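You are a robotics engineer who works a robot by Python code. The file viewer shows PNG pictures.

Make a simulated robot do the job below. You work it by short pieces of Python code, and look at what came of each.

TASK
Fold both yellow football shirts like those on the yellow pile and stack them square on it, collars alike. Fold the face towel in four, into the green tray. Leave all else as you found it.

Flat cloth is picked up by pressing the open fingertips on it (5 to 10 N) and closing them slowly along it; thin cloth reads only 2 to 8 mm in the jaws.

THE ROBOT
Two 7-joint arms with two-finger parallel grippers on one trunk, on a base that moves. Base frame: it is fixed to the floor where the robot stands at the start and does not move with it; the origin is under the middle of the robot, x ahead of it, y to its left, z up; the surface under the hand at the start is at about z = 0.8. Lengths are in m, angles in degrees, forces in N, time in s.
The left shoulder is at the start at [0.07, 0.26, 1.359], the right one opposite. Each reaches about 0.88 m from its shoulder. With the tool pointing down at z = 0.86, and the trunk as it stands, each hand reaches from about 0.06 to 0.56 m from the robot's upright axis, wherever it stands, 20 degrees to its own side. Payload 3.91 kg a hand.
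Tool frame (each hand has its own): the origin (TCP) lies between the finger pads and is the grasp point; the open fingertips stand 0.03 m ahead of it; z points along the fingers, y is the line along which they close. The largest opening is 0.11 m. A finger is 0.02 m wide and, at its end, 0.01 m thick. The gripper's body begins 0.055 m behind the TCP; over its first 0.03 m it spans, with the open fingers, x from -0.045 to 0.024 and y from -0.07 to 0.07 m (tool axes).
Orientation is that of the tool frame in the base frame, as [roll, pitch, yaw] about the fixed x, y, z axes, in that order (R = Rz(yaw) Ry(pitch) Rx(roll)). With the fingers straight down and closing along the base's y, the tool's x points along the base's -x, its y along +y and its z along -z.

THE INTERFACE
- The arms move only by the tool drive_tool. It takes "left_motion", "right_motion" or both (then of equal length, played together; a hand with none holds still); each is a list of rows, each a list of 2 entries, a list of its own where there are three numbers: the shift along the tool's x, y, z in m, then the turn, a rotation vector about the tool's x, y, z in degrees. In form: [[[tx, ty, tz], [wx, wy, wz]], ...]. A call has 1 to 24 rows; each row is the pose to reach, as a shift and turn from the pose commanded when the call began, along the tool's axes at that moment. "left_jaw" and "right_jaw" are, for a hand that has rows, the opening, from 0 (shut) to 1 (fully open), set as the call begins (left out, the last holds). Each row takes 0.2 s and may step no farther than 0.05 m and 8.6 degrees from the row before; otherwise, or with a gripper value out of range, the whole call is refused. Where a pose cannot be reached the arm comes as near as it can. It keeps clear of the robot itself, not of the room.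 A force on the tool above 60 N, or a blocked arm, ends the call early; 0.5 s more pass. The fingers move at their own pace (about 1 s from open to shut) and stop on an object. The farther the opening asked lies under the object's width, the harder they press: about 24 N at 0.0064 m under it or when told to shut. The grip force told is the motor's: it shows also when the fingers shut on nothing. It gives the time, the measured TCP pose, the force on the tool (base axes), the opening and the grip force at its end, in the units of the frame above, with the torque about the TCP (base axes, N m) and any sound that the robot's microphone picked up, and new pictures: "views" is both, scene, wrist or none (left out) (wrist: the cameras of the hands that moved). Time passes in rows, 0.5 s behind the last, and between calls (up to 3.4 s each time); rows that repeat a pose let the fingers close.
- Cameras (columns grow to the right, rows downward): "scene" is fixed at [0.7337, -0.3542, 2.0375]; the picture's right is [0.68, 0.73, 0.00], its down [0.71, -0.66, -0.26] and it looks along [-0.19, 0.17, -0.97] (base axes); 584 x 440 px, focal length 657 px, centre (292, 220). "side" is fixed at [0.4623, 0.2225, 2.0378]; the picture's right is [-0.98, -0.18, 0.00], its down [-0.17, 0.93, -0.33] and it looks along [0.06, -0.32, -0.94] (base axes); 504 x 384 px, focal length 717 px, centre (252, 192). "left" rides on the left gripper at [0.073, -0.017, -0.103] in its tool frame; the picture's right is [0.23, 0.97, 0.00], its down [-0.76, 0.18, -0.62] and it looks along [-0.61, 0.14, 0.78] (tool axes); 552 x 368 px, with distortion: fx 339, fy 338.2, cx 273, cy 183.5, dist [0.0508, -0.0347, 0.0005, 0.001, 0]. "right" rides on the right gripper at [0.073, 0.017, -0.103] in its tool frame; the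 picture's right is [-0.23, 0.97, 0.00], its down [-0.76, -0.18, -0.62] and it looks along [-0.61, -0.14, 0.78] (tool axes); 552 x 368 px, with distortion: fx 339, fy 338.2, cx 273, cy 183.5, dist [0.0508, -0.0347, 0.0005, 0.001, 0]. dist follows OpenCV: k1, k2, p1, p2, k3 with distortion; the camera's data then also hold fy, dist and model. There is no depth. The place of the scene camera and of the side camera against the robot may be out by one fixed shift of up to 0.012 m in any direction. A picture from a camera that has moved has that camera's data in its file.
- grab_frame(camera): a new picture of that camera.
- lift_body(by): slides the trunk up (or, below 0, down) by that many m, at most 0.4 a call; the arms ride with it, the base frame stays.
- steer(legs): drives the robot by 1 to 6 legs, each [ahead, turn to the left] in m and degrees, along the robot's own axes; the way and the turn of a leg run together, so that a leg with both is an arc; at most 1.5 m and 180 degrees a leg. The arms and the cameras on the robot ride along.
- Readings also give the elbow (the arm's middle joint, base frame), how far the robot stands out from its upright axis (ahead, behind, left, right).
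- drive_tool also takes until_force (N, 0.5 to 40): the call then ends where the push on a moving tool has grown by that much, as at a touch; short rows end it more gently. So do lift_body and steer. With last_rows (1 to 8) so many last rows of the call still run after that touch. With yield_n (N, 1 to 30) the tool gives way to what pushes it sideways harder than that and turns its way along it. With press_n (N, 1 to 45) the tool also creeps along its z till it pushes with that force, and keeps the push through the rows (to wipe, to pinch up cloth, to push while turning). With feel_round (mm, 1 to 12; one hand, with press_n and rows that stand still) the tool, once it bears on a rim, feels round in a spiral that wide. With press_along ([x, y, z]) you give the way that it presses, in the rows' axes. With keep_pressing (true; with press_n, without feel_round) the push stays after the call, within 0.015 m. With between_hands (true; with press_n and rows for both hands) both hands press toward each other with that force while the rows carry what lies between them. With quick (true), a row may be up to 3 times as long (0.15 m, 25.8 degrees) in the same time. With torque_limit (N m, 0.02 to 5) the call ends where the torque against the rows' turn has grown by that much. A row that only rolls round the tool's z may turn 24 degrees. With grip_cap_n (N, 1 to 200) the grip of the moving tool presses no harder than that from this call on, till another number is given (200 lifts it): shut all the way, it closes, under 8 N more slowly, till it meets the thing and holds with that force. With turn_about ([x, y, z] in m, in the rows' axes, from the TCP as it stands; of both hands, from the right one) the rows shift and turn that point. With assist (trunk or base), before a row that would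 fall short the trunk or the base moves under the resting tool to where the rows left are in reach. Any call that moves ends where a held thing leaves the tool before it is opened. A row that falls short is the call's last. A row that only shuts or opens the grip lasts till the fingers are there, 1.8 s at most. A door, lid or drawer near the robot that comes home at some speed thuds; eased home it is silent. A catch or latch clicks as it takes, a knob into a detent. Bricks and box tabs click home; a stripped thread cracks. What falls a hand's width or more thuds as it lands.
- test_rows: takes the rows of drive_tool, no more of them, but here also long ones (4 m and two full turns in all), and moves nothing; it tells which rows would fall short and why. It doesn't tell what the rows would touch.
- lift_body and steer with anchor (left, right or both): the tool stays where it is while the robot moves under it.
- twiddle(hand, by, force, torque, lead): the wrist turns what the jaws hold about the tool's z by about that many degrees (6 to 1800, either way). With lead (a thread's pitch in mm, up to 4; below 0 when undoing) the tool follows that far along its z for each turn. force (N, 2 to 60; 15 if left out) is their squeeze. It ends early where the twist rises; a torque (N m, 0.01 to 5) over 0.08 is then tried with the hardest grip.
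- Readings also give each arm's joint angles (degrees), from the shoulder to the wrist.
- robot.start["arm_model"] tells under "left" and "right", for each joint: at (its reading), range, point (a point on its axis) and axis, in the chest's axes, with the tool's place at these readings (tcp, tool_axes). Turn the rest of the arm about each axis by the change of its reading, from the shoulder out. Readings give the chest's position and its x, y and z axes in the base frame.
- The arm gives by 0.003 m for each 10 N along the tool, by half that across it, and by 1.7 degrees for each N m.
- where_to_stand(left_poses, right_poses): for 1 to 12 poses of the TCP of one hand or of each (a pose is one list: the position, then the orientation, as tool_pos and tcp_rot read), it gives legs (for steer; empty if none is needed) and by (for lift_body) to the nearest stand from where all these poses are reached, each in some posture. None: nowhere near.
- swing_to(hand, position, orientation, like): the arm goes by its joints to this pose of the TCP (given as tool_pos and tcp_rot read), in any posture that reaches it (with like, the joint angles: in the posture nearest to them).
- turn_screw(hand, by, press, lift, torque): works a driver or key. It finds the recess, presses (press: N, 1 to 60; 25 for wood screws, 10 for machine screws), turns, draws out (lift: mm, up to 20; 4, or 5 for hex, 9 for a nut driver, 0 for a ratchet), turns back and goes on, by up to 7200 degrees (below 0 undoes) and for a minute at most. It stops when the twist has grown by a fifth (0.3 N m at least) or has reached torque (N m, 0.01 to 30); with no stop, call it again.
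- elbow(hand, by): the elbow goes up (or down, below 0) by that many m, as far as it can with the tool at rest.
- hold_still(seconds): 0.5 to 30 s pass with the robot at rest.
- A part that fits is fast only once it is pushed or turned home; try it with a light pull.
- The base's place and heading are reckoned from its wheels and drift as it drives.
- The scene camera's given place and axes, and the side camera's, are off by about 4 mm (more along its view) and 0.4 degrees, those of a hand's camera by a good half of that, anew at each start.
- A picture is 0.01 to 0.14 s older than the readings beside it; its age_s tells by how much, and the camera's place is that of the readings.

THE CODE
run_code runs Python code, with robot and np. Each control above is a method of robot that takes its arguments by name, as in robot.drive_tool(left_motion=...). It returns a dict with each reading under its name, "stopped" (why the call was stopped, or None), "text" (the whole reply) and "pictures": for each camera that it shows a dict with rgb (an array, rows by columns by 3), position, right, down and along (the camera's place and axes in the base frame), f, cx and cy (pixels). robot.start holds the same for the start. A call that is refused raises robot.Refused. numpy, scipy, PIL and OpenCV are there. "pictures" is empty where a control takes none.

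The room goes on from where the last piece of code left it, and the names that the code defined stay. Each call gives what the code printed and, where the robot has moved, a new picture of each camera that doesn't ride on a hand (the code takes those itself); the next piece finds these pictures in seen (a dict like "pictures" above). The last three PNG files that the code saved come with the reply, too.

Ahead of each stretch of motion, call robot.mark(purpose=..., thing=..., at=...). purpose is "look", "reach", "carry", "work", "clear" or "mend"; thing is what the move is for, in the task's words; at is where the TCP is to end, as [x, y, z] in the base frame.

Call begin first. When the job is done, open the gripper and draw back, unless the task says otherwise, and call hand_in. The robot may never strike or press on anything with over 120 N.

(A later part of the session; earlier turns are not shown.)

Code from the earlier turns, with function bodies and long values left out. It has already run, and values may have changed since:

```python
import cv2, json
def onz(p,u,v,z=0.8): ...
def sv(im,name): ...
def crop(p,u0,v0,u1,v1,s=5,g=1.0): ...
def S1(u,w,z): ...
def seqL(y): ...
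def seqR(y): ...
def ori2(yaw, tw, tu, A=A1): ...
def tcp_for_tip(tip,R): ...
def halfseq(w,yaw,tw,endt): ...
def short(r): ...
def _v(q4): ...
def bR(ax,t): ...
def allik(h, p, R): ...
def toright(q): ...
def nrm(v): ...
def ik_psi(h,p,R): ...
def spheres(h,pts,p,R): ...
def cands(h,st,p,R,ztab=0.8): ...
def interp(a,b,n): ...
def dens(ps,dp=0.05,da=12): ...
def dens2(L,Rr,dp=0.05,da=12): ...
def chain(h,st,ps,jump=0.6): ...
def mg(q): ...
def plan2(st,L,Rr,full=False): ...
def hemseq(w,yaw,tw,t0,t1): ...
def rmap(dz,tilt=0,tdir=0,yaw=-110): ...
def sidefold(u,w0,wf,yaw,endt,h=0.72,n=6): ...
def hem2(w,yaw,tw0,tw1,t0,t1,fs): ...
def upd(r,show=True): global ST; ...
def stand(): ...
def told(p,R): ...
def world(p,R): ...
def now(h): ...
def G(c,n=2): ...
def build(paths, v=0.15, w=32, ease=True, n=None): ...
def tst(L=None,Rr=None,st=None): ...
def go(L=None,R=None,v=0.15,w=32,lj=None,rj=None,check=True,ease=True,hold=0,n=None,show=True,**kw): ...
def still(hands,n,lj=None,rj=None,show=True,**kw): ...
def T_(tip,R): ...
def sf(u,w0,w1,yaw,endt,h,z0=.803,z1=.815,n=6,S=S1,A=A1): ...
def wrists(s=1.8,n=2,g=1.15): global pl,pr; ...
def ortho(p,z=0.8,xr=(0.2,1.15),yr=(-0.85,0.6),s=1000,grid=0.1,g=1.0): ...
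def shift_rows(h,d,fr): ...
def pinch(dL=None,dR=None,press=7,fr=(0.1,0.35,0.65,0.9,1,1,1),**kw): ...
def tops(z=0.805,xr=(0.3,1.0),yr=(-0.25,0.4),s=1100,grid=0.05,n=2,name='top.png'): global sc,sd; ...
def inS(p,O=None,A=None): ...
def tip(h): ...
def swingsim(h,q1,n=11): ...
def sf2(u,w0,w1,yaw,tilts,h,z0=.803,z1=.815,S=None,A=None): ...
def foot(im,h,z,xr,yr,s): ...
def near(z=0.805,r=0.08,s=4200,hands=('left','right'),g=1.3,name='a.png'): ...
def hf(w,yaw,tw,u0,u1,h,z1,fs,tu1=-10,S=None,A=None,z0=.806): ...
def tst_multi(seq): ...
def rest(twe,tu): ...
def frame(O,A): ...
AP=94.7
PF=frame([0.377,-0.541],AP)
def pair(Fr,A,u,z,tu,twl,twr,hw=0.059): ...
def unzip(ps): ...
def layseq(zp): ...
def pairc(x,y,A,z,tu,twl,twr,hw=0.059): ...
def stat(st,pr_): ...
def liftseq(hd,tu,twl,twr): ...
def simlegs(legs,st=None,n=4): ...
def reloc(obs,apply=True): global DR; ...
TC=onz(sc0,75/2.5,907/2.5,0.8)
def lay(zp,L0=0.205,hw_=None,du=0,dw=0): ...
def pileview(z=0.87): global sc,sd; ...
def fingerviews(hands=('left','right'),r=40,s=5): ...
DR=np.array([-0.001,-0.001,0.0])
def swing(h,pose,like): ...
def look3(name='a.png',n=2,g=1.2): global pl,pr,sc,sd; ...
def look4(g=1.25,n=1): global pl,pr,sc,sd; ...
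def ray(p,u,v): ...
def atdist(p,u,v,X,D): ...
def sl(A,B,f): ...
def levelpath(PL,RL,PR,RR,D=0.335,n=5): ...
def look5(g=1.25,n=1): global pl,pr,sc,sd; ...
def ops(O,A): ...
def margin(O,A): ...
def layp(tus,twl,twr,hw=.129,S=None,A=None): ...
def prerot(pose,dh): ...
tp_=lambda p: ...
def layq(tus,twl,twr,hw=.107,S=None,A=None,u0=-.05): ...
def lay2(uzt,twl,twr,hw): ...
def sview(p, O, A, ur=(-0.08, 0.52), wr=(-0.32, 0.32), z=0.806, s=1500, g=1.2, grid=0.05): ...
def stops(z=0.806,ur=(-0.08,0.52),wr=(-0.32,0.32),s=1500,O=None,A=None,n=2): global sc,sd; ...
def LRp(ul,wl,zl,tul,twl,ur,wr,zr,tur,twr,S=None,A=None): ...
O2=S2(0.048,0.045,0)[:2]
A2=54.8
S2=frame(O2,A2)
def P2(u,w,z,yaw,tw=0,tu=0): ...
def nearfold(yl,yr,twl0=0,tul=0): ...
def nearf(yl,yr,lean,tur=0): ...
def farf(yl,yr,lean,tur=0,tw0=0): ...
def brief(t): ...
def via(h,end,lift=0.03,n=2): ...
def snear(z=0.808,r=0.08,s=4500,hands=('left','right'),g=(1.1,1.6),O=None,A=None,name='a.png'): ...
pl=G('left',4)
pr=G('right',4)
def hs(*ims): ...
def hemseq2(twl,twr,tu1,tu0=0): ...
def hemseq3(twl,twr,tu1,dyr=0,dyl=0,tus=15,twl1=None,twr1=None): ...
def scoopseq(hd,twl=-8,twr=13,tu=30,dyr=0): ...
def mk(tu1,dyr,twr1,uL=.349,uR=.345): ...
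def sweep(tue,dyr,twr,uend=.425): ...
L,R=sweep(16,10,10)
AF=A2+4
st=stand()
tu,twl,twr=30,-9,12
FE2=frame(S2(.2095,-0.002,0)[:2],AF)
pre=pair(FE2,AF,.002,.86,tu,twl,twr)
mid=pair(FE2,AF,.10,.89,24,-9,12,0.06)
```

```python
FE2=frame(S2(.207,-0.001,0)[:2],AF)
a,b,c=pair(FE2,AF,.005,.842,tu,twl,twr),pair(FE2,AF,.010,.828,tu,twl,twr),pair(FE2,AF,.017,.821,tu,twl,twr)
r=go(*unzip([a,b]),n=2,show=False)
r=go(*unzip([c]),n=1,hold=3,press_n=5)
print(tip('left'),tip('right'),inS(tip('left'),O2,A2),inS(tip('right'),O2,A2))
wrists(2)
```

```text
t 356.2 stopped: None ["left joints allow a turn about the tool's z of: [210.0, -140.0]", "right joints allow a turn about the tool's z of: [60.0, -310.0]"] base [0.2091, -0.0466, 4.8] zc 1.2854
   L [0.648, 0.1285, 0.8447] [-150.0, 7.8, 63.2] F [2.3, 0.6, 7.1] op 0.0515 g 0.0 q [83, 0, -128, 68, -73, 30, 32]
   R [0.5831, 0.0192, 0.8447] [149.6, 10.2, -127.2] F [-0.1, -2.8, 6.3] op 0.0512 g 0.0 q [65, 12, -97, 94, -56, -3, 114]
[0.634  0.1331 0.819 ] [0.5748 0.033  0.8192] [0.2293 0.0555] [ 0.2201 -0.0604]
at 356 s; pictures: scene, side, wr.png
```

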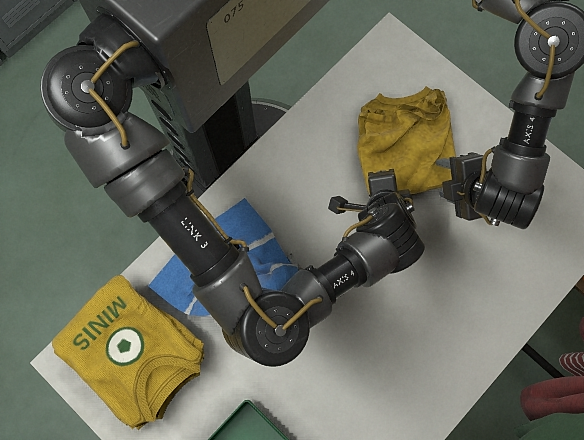

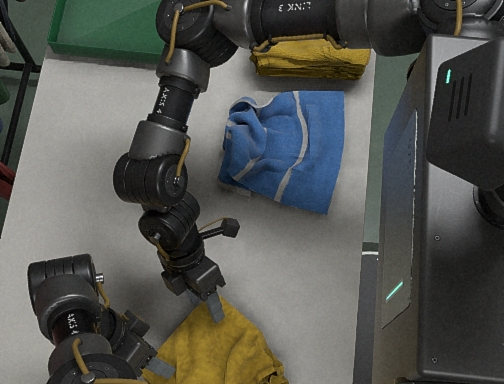

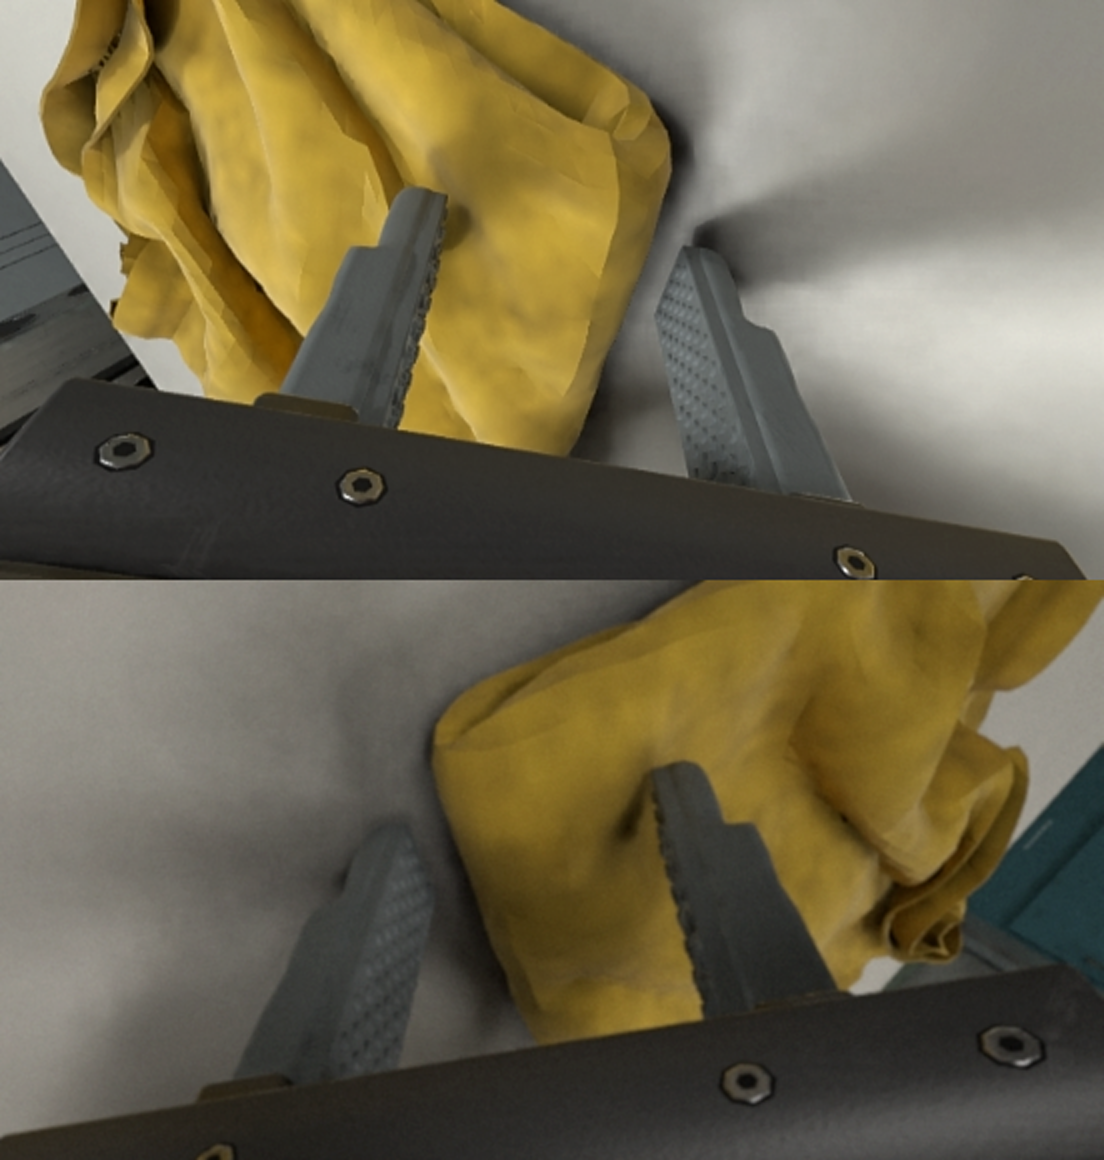

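```python
ue=FE2(1,0,0)-FE2(0,0,0)
robot.mark(purpose='work',thing='second yellow football shirt: grip the fold edge',at=[float(a) for a in FE2(0.02,0,.836)])
d=0.013*ue+[0,0,-0.0048]
r=upd(robot.drive_tool(left_motion=shift_rows('left',d,(0.9,1)),right_motion=shift_rows('right',d,(0.9,1)),left_jaw=0.29,right_jaw=0.29))
wrists(2)
```

```text
t 356.9 stopped: None ["left joints allow a turn about the tool's z of: [210.0, -140.0]", "right joints allow a turn about the tool's z of: [60.0, -310.0]"] base [0.2091, -0.0466, 4.8] zc 1.2852
   L [0.6365, 0.1344, 0.8398] [-150.1, 7.9, 63.2] F [3.3, -0.6, 3.5] op 0.0317 g 0.2 q [82, 3, -127, 71, -72, 28, 34]
   R [0.5715, 0.0262, 0.8395] [149.6, 10.3, -127.2] F [0.9, -2.0, 3.6] op 0.03 g 0.4 q [64, 11, -97, 95, -55, -5, 115]
at 357 s; pictures: scene, side, wr.png
```

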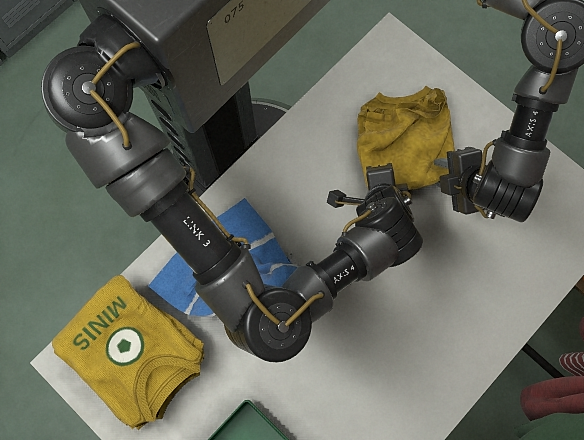

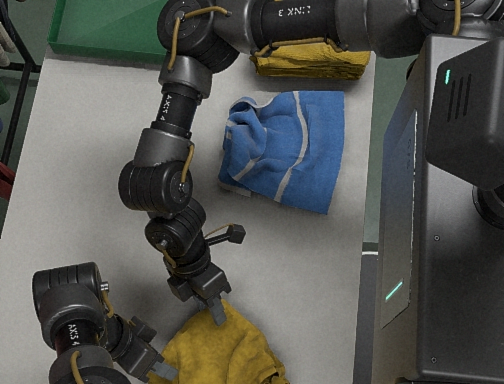

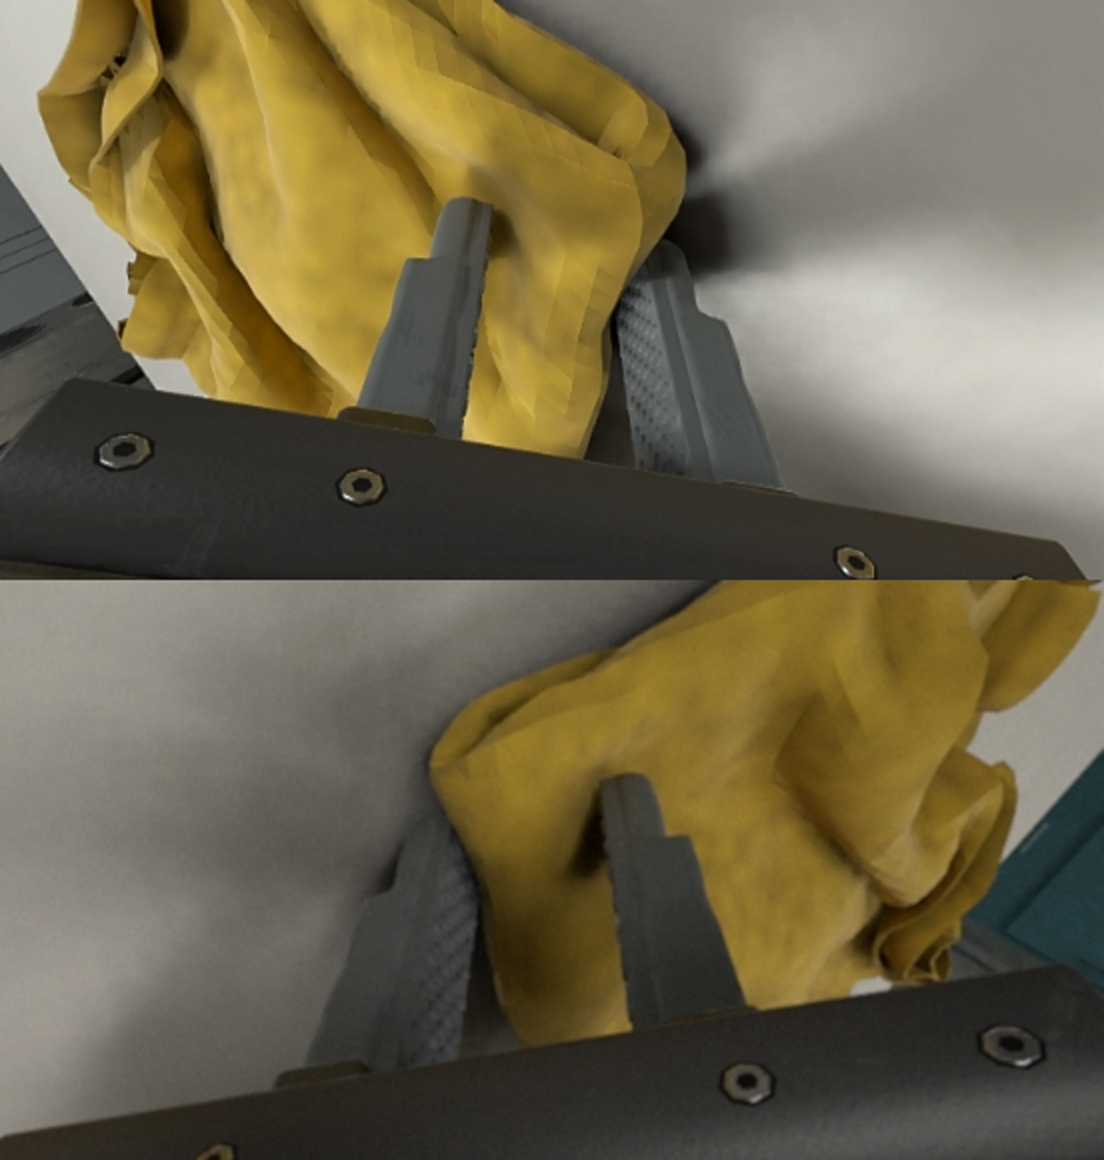

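```python
d=0.005*ue+[0,0,-0.0048]
r=upd(robot.drive_tool(left_motion=shift_rows('left',d,(0.9,1,1,1,1)),right_motion=shift_rows('right',d,(0.9,1,1,1,1)),left_jaw=0,right_jaw=0,grip_cap_n=200))
wrists(2); print(tip('left'),tip('right'))
```

```text
t 358.8 stopped: None ["left joints allow a turn about the tool's z of: [220.0, -140.0]", "right joints allow a turn about the tool's z of: [60.0, -310.0]"] base [0.2091, -0.0466, 4.8] zc 1.2853
   L [0.6313, 0.1372, 0.8351] [-149.5, 8.1, 63.3] F [0.6, -1.5, 4.6] op 0.0079 g 23.3 q [82, 3, -127, 72, -72, 28, 33]
   R [0.5659, 0.0293, 0.8354] [149.0, 10.6, -127.2] F [-1.8, -1.6, 6.0] op 0.0089 g 15.0 q [63, 11, -97, 94, -55, -5, 114]
[0.6171 0.1418 0.8095] [0.5575 0.0434 0.8101]
at 361 s; pictures: scene, side, wr.png
```

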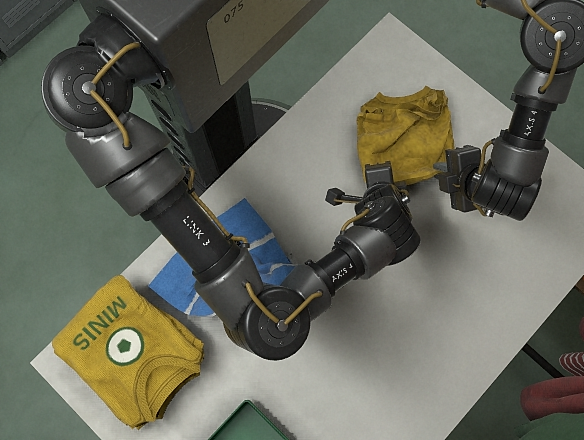

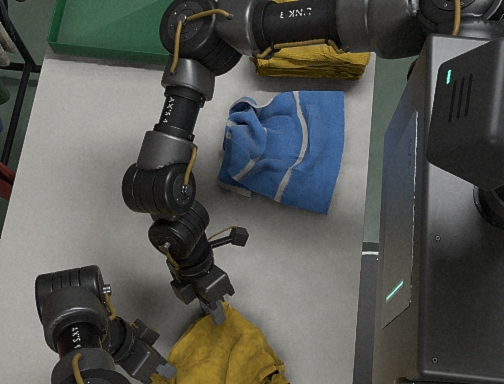

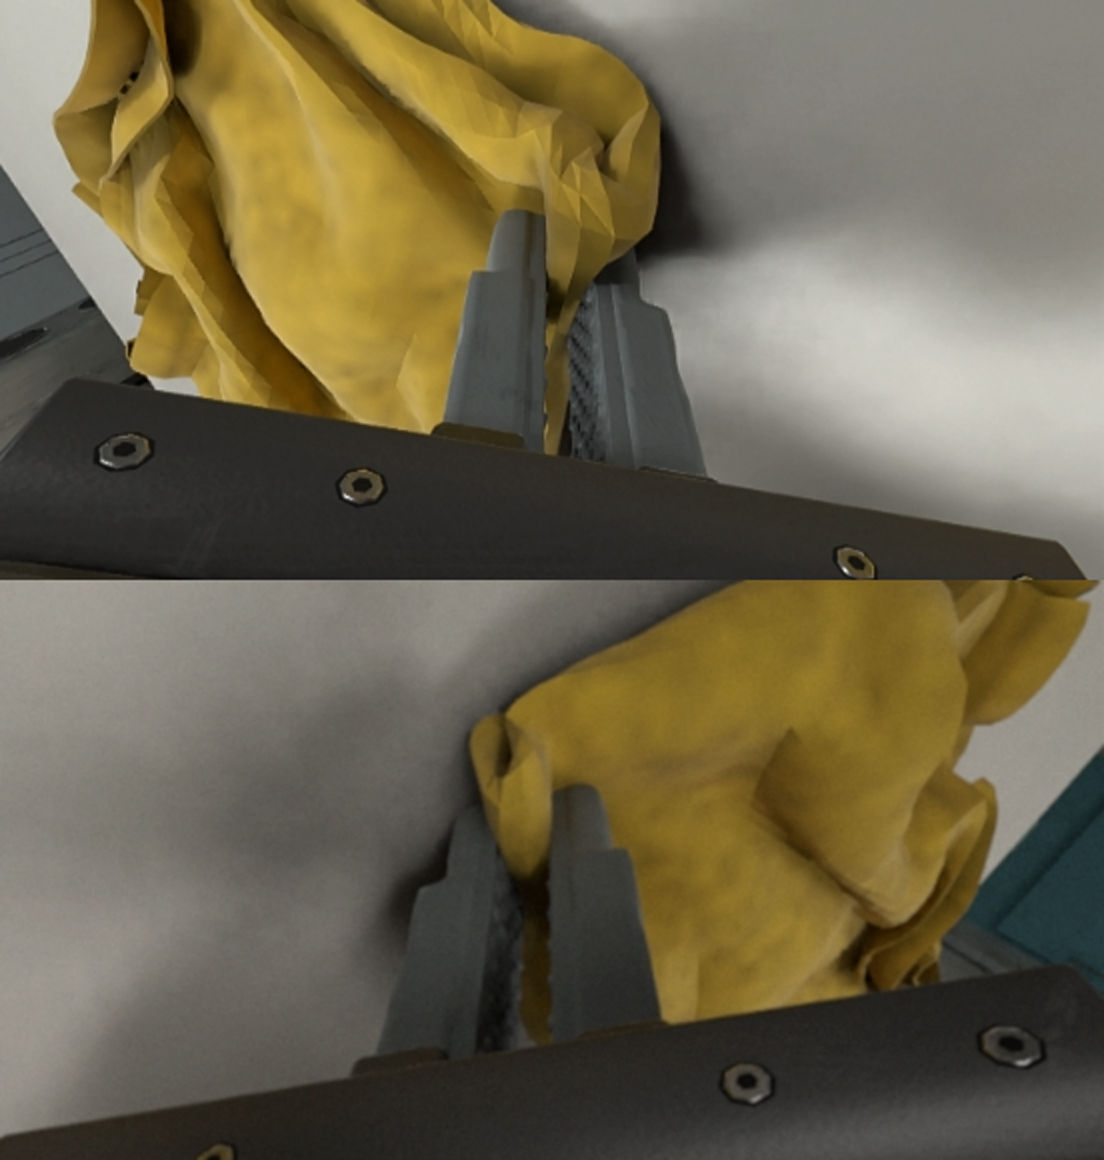

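```python
tl_,tr_=tip('left'),tip('right'); hw=np.linalg.norm(tl_-tr_)/2; c=(tl_+tr_)/2; print(hw,c)
st=stand(); hd=st[2]
e=np.array(st[:2])+0.56*np.array([np.cos(np.radians(hd)),np.sin(np.radians(hd))])
c1=c+0.01*ue; c2=c+0.03*ue
ps=[pairc(c1[0],c1[1],AF,.85,24,-9,12,hw),pairc(c2[0],c2[1],AF+2,.92,14,-11,11,hw),pairc(c2[0]+.025,c2[1]-.015,AF+10,.99,4,-12,12,hw),pairc(.69,.055,AF+24,1.025,-6,-12,12,hw),pairc(e[0],e[1],90+hd,1.035,-12,-12,12,hw)]
txt=tst(*unzip(ps)); print(txt)
if txt.startswith('every'):
    robot.mark(purpose='carry',thing='second yellow football shirt to the pile',at=[0.39,-0.54,0.92])
    r=go(*unzip(ps),v=0.14,w=28,lj=0,rj=0,grip_cap_n=200)
    wrists(2)
    sc=G('scene',3); sd=G('side',3)
    sv(np.hstack([crop(sc,380,130,570,340,4,1.3),crop(sd,20,150,190,360,4,1.5)]),'a.png')
```

```text
0.057514695642034624 [0.5873 0.0926 0.8098]
every row is in reach
t 367.7 stopped: None ["left joints allow a turn about the tool's z of: [270.0, -90.0]", "right joints allow a turn about the tool's z of: [90.0, -270.0]"] base [0.2091, -0.0466, 4.8] zc 1.284
   L [0.7547, 0.0626, 1.0629] [167.4, 11.9, 92.3] F [-0.3, -0.4, -0.6] op 0.0069 g 21.7 q [103, 17, -104, 101, -65, -1, 84]
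   R [0.7666, -0.0636, 1.0624] [-167.6, 11.1, -82.4] F [-0.4, 0.1, -0.7] op 0.0079 g 12.4 q [105, 16, -107, 101, -62, 1, 84]
at 369 s; pictures: scene, side, wr.png, a.png
```

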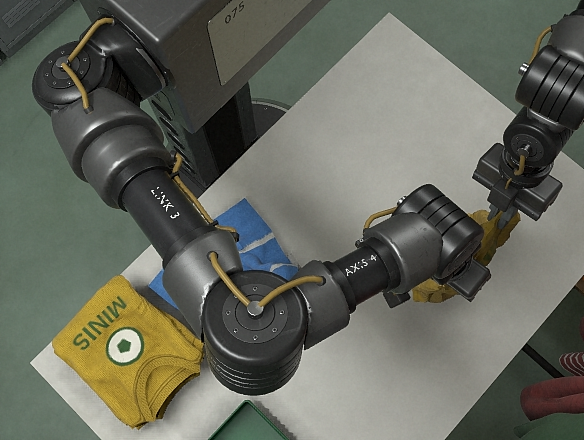

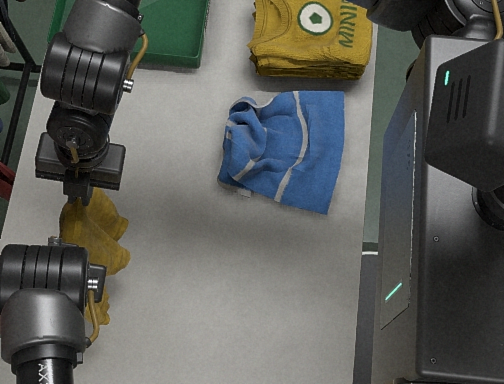

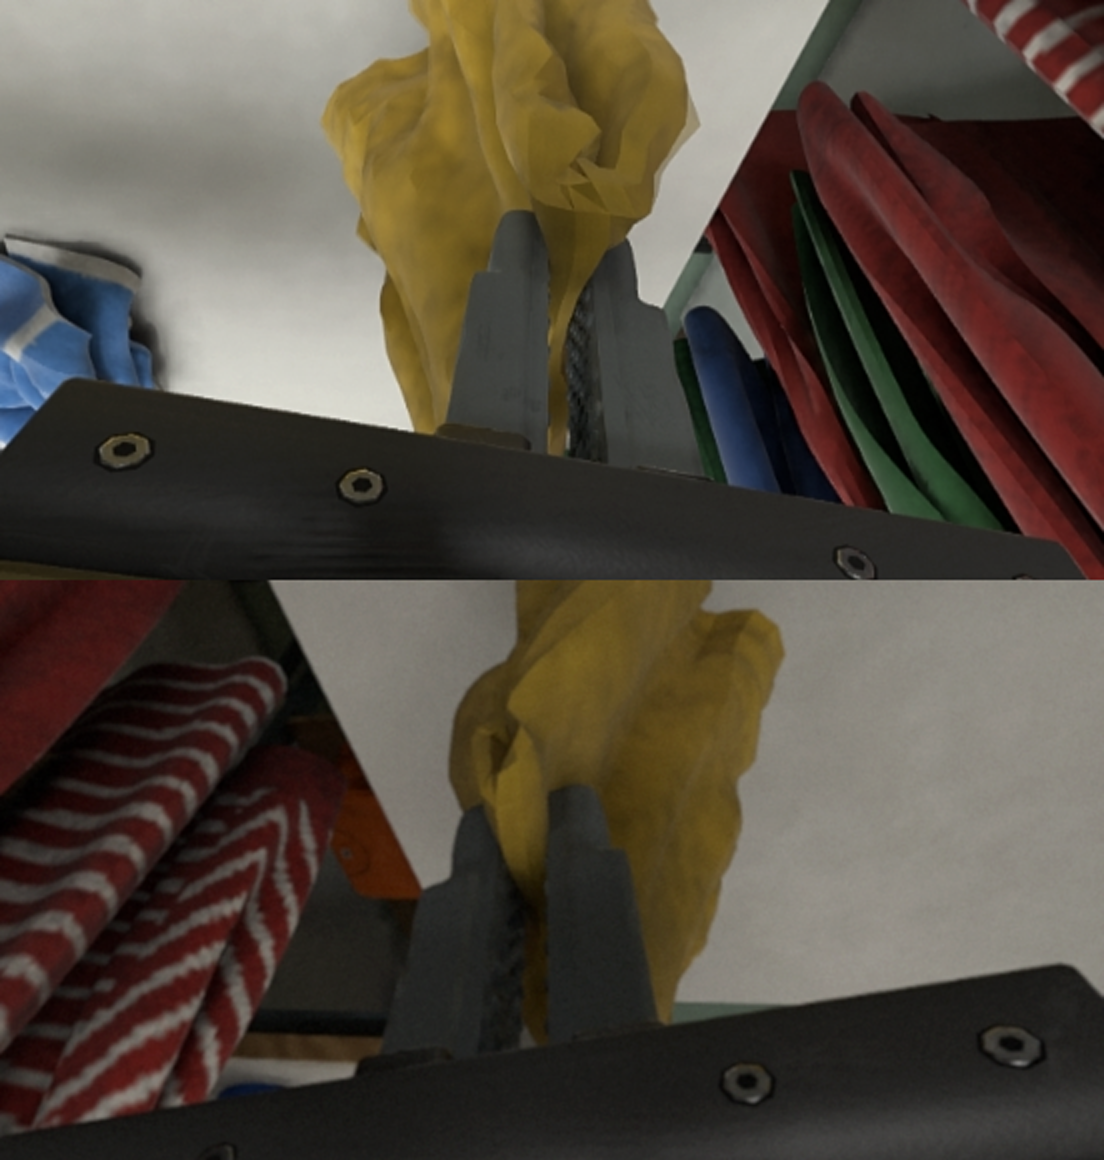

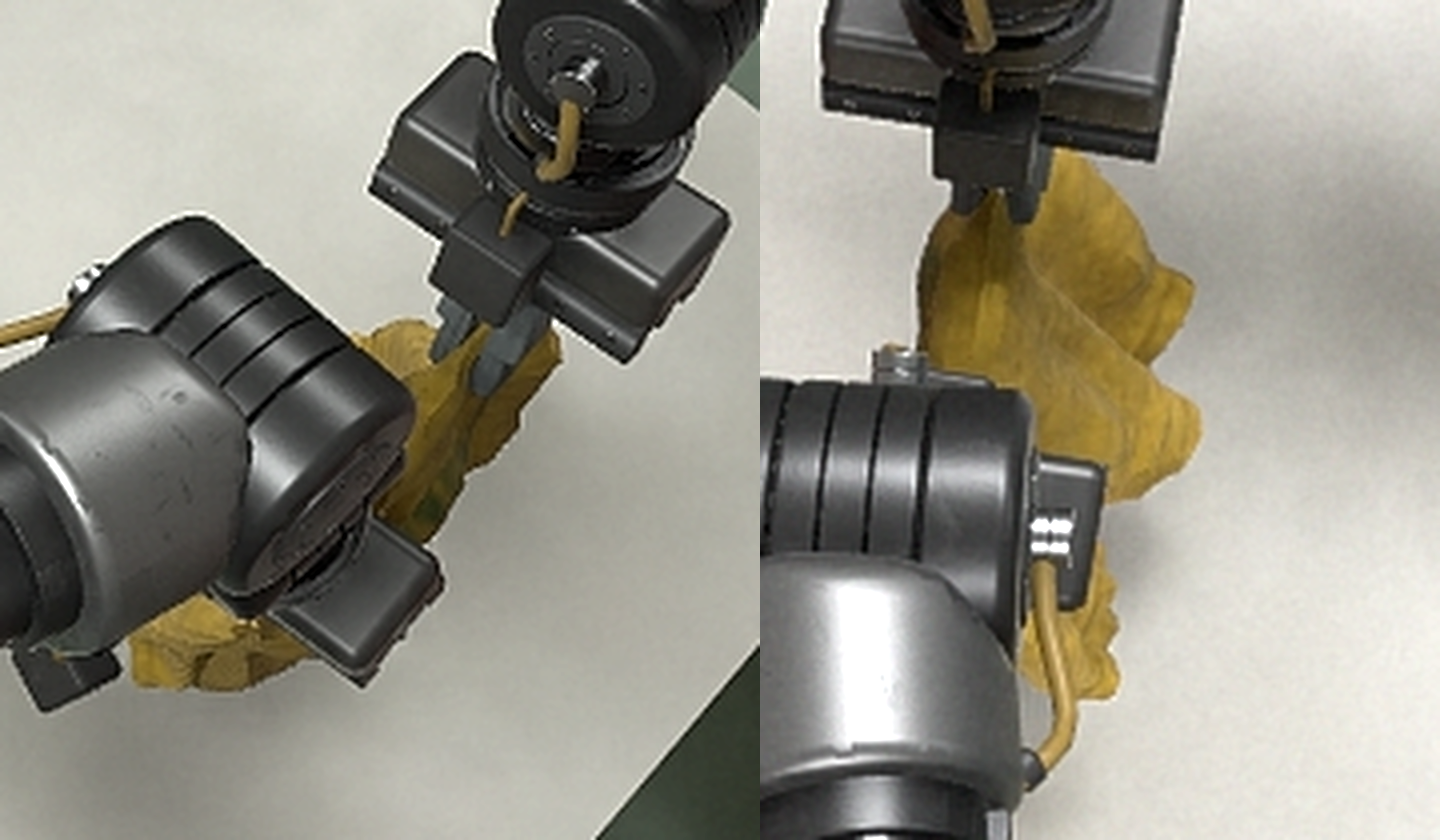

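```python
r=upd(robot.lift_body(by=0.10))
print(tip('left'),tip('right'))
wrists(2)
st=stand(); print(st)
for legs in [[[-0.16,66.5],[-0.455,0],[0,-66.6]],[[-0.16,67],[-0.46,0],[0,-67]]]:
    print(simlegs(legs)[-1])
```

```text
t 370.6 stopped: None [] base [0.2091, -0.0466, 4.8] zc 1.3834
   L [0.7545, 0.0624, 1.1619] [167.5, 11.9, 92.3] F [-0.1, -0.1, -0.6] op 0.0069 g 21.7 q [103, 17, -104, 101, -65, -1, 84]
   R [0.7665, -0.0633, 1.162] [-167.6, 11.1, -82.5] F [-0.3, -0.2, -0.7] op 0.0079 g 12.7 q [105, 16, -107, 101, -62, 1, 84]
[0.7622 0.0576 1.1332] [ 0.7732 -0.0559  1.1332]
(0.2113, -0.0462, 4.8, 1.3834)
[-0.0536 -0.5704  4.7   ]
[-0.0509 -0.5768  4.8   ]
at 372 s; pictures: scene, side, wr.png
```

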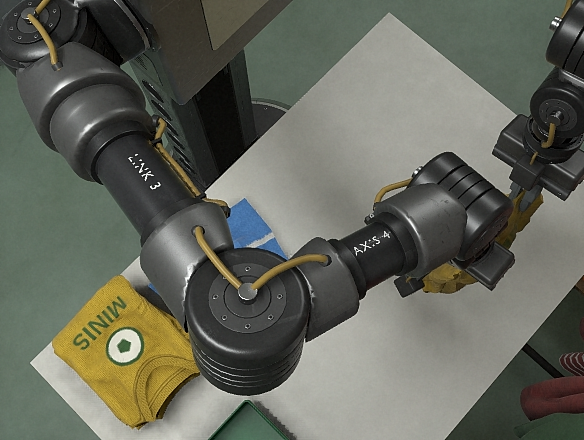

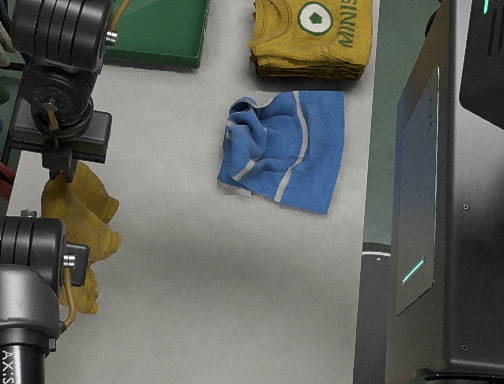

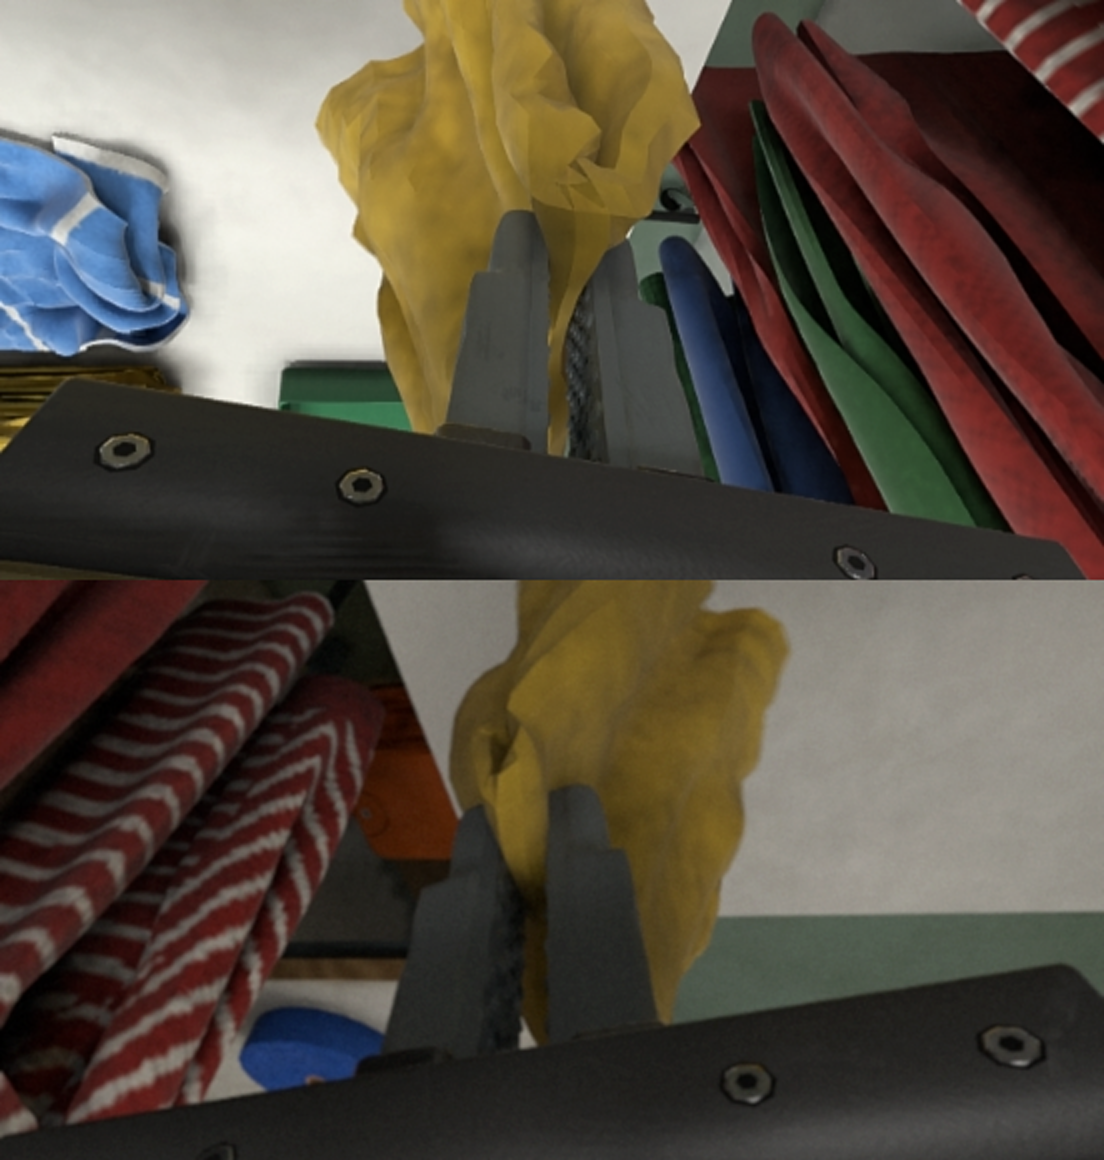

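```python
scP=G('scene',5); sdP=G('side',5); plT1=G('left',4)
legs=[[-0.16,67],[-0.455,0],[0,-67]]
r=upd(robot.steer(legs=legs))
wrists(2)
```

```text
t 381.1 stopped: None [] base [-0.0475, -0.5718, 5.6] zc 1.3834
   L [0.495, -0.4545, 1.1628] [167.5, 12.0, 92.9] F [-0.1, -0.5, -0.9] op 0.0069 g 21.3 q [103, 17, -104, 101, -65, 0, 84]
   R [0.5087, -0.5804, 1.1627] [-167.7, 11.1, -82.0] F [-0.3, -0.1, -0.5] op 0.0076 g 11.8 q [105, 16, -106, 101, -63, 1, 85]
at 382 s; pictures: scene, side, wr.png
```

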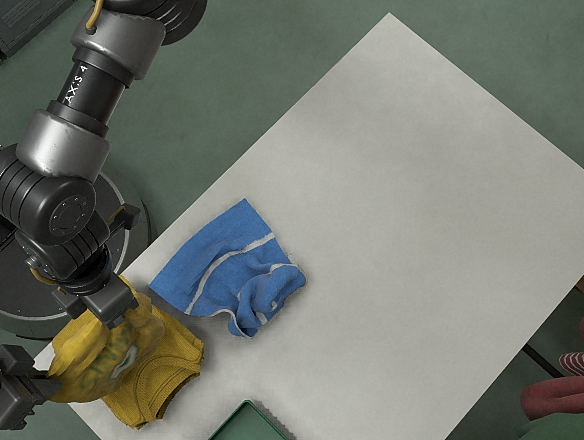

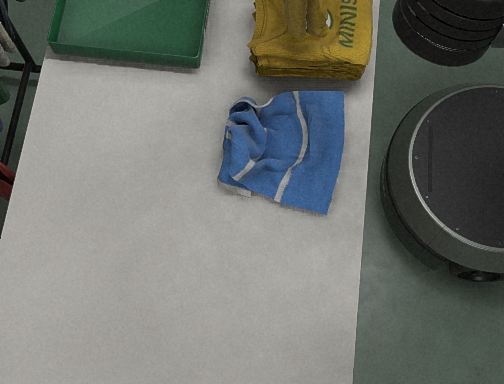

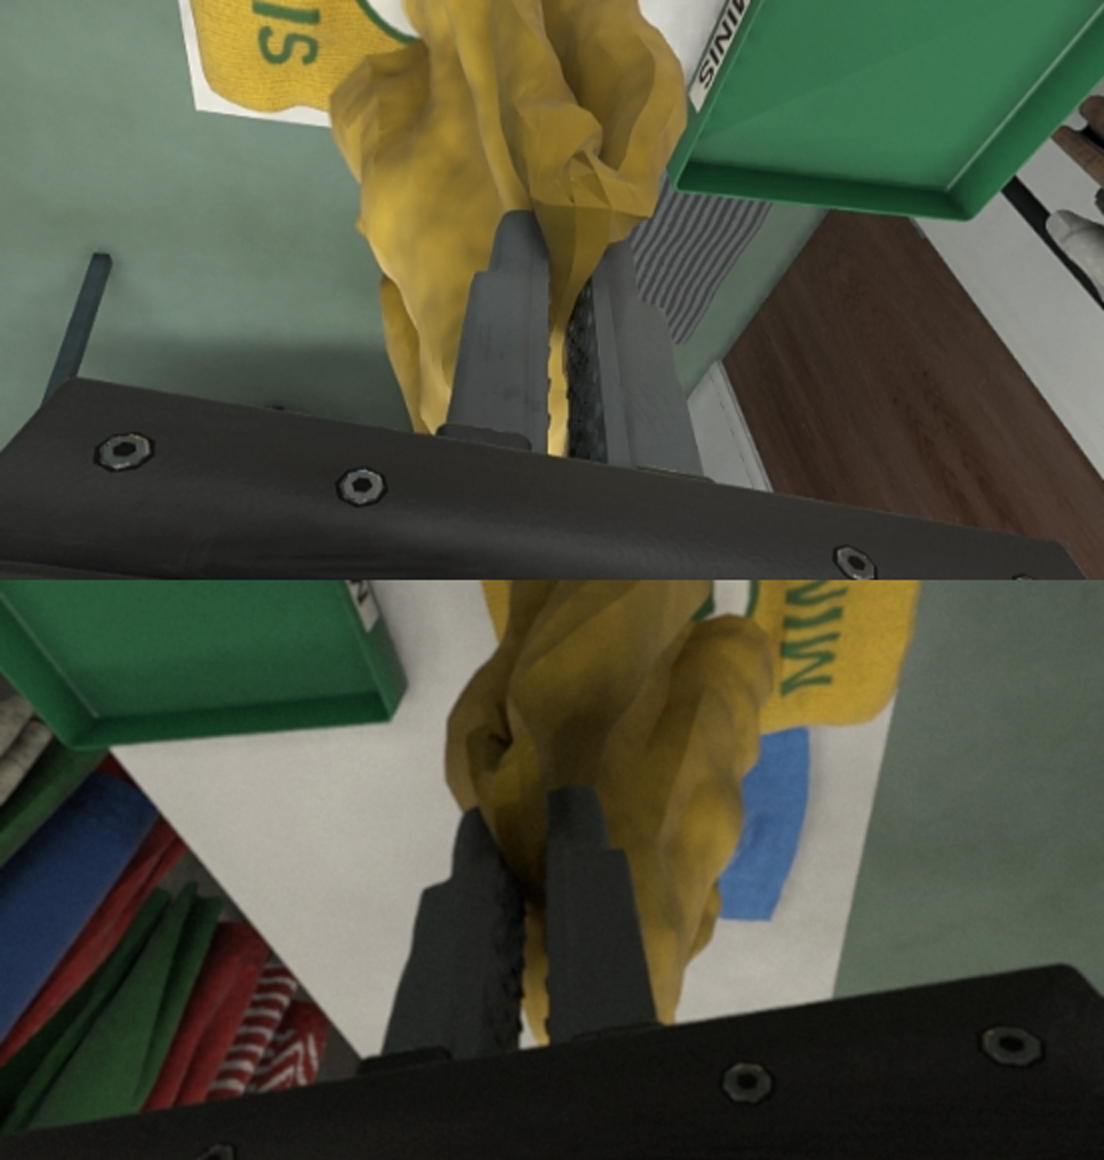

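```python
print(TC,DR)
reloc([(pl,197/2,109/2,TC),(pr,771/2,339/2,[.3978,-.1778,.802]),(pr,390/2,139/2,[.6865,-.4272,.838])])
pl=G('left',3); pr=G('right',3)
print('tray rim',onz(pl,676/2,187/2,.838),onz(pl,970/2,220/2,.838),onz(pr,390/2,139/2,.838),onz(pr,75/2,168/2,.838))
for z in (.86,.87,.88): print('shirt1 corners',z,inS(onz(pl,215/2,100/2,z),[0.377,-0.541],AP),inS(onz(pr,885/2,135/2,z),[0.377,-0.541],AP))
print(tip('left'),tip('right'),inS(tip('left'),[0.377,-0.541],AP),inS(tip('right'),[0.377,-0.541],AP))
def pv(p,z,s=2400):
    xr=(0.32,0.66); yr=(-0.68,-0.38)
    im=ortho(p,z,xr,yr,s,0.05,1.2)
    c=[PF(u,w,0) for u,w in [(0,.089),(0,-.089),(-.205,-.089),(-.222,-.05),(-.222,.05),(-.205,.089)]]
    cv2.polylines(im,[np.array([[(yr[1]-q[1])*s,(xr[1]-q[0])*s] for q in c]).round().astype(np.int32)],True,(0,255,255),1); return im
sv(np.hstack([pv(scP,.87),pv(sdP,.87)]),'top.png')
sc=G('scene',3); sv(crop(sc,0,260,240,440,5,1.3),'a.png')
sv(crop(sdP,240,0,410,90,8,1.9),'b.png')
```

```text
[ 0.3638 -0.6788  0.8   ] [-0.001 -0.001  0.   ]
DR [-0.001 -0.001  0.   ] -> [0.0065 0.0136 0.8331] res [-0.0008 -0.0009  0.0006  0.0004  0.0003  0.0005]
tray rim [ 0.7023 -0.6474  0.838 ] [ 0.9899 -0.632   0.838 ] [ 0.686  -0.4281  0.838 ] [ 0.9683 -0.4101  0.838 ]
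shirt1 corners 0.86 [-0.001  -0.0879] [0.0054 0.11  ]
shirt1 corners 0.87 [-0.003  -0.0814] [0.0032 0.1031]
shirt1 corners 0.88 [-0.005 -0.075] [0.001  0.0963]
[ 0.4898 -0.4718  1.1342] [ 0.5006 -0.5856  1.1339] [-0.1181  0.0597] [-0.1196 -0.0546]
at 382 s; pictures: top.png, a.png, b.png
```

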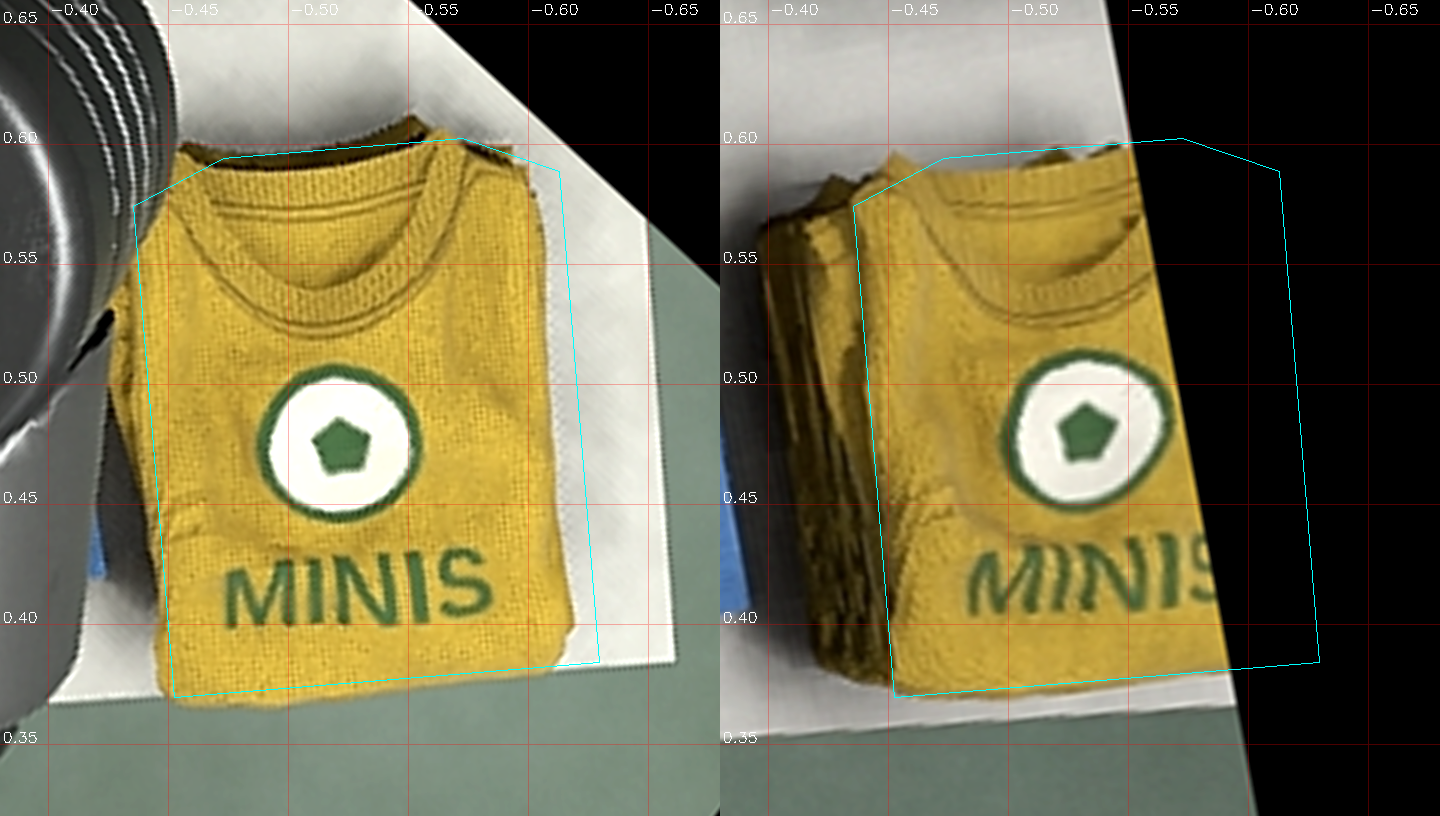

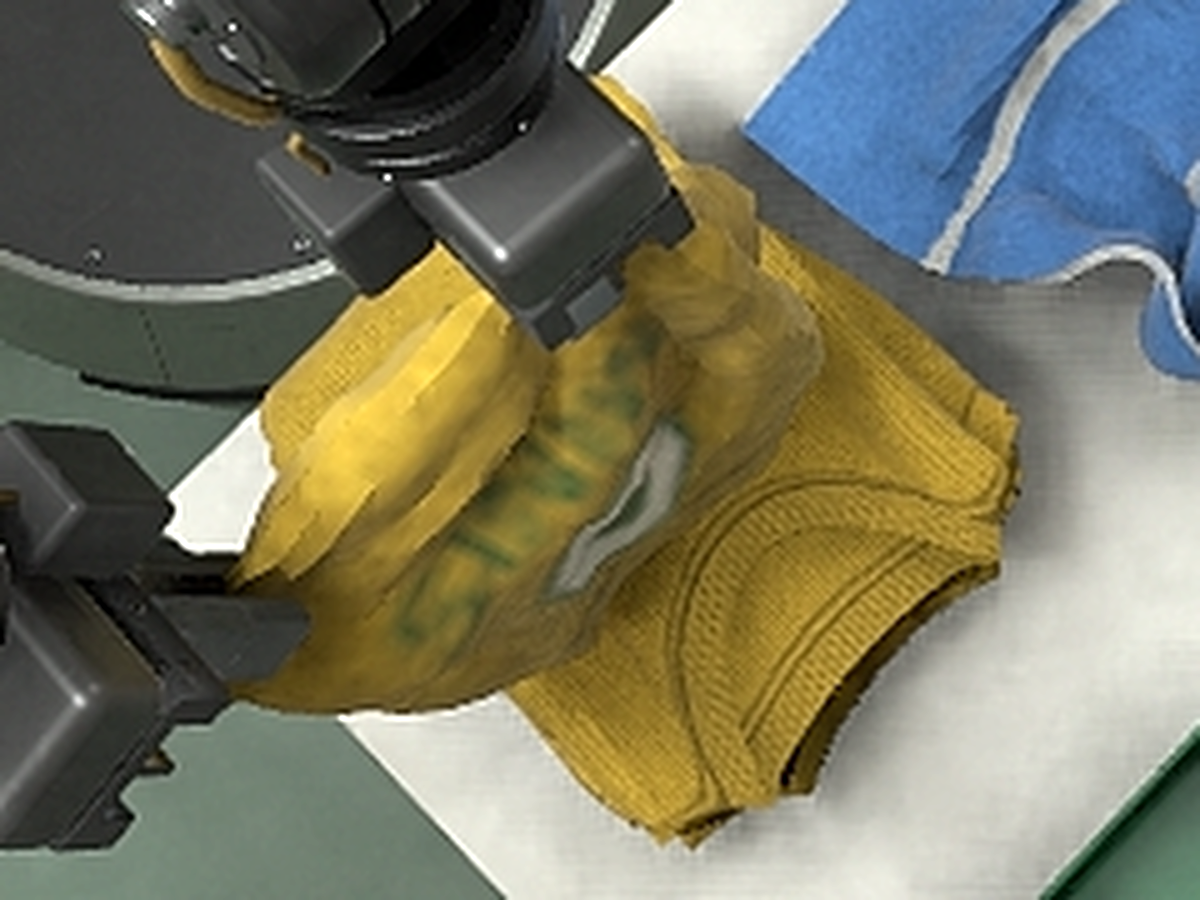

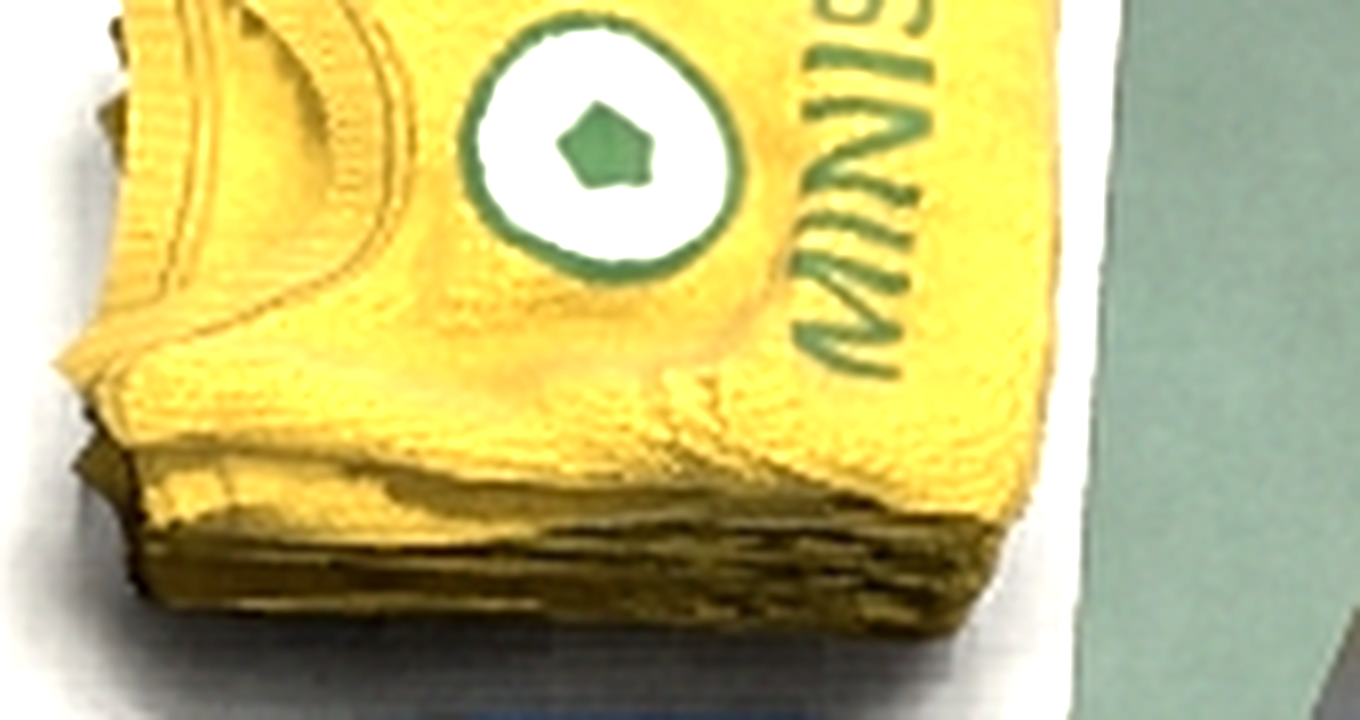

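```python
Fr=frame(PF(0,0.004,0)[:2],AP)
ps=[pair(Fr,AP,-.20,1.132,-12,-12,12,hw),pair(Fr,AP,-.262,1.118,-12,-12,12,hw),pair(Fr,AP,-.272,1.085,-12,-12,12,hw)]
ps2=[pair(Fr,AP,u,z,t,-12,12,hw) for u,z,t in [(-.275,1.04,-12),(-.25,1.03,-15),(-.21,1.026,-20),(-.16,1.012,-28),(-.10,.972,-40),(-.055,.93,-52),(-.03,.902,-62),(-.022,.895,-66),(.04,.92,-62)]]
txt=tst(*unzip(ps+ps2)); print(txt)
if txt.startswith('every'):
    r=go(*unzip(ps),v=0.11,lj=0,rj=0,grip_cap_n=200)
    sc=G('scene',3); sd=G('side',3)
    sv(np.hstack([crop(sc,30,280,230,440,4,1.3),crop(sd,170,0,330,160,4,1.5)]),'a.png')
    wrists(2)
```

```text
every row is in reach
t 385.5 stopped: None ["left joints allow a turn about the tool's z of: [250.0, -150.0]", "right joints allow a turn about the tool's z of: [150.0, -250.0]"] base [-0.0475, -0.5718, 5.6] zc 1.3834
   L [0.6476, -0.4391, 1.1145] [167.9, 11.7, 93.1] F [0.0, -0.2, -0.6] op 0.0069 g 21.2 q [96, 2, -112, 49, -59, 17, 53]
   R [0.6602, -0.5654, 1.1136] [-167.9, 11.8, -81.9] F [-0.1, -0.4, -0.7] op 0.0076 g 12.2 q [96, 1, -115, 50, -57, 19, 55]
at 386 s; pictures: scene, side, a.png, wr.png
```

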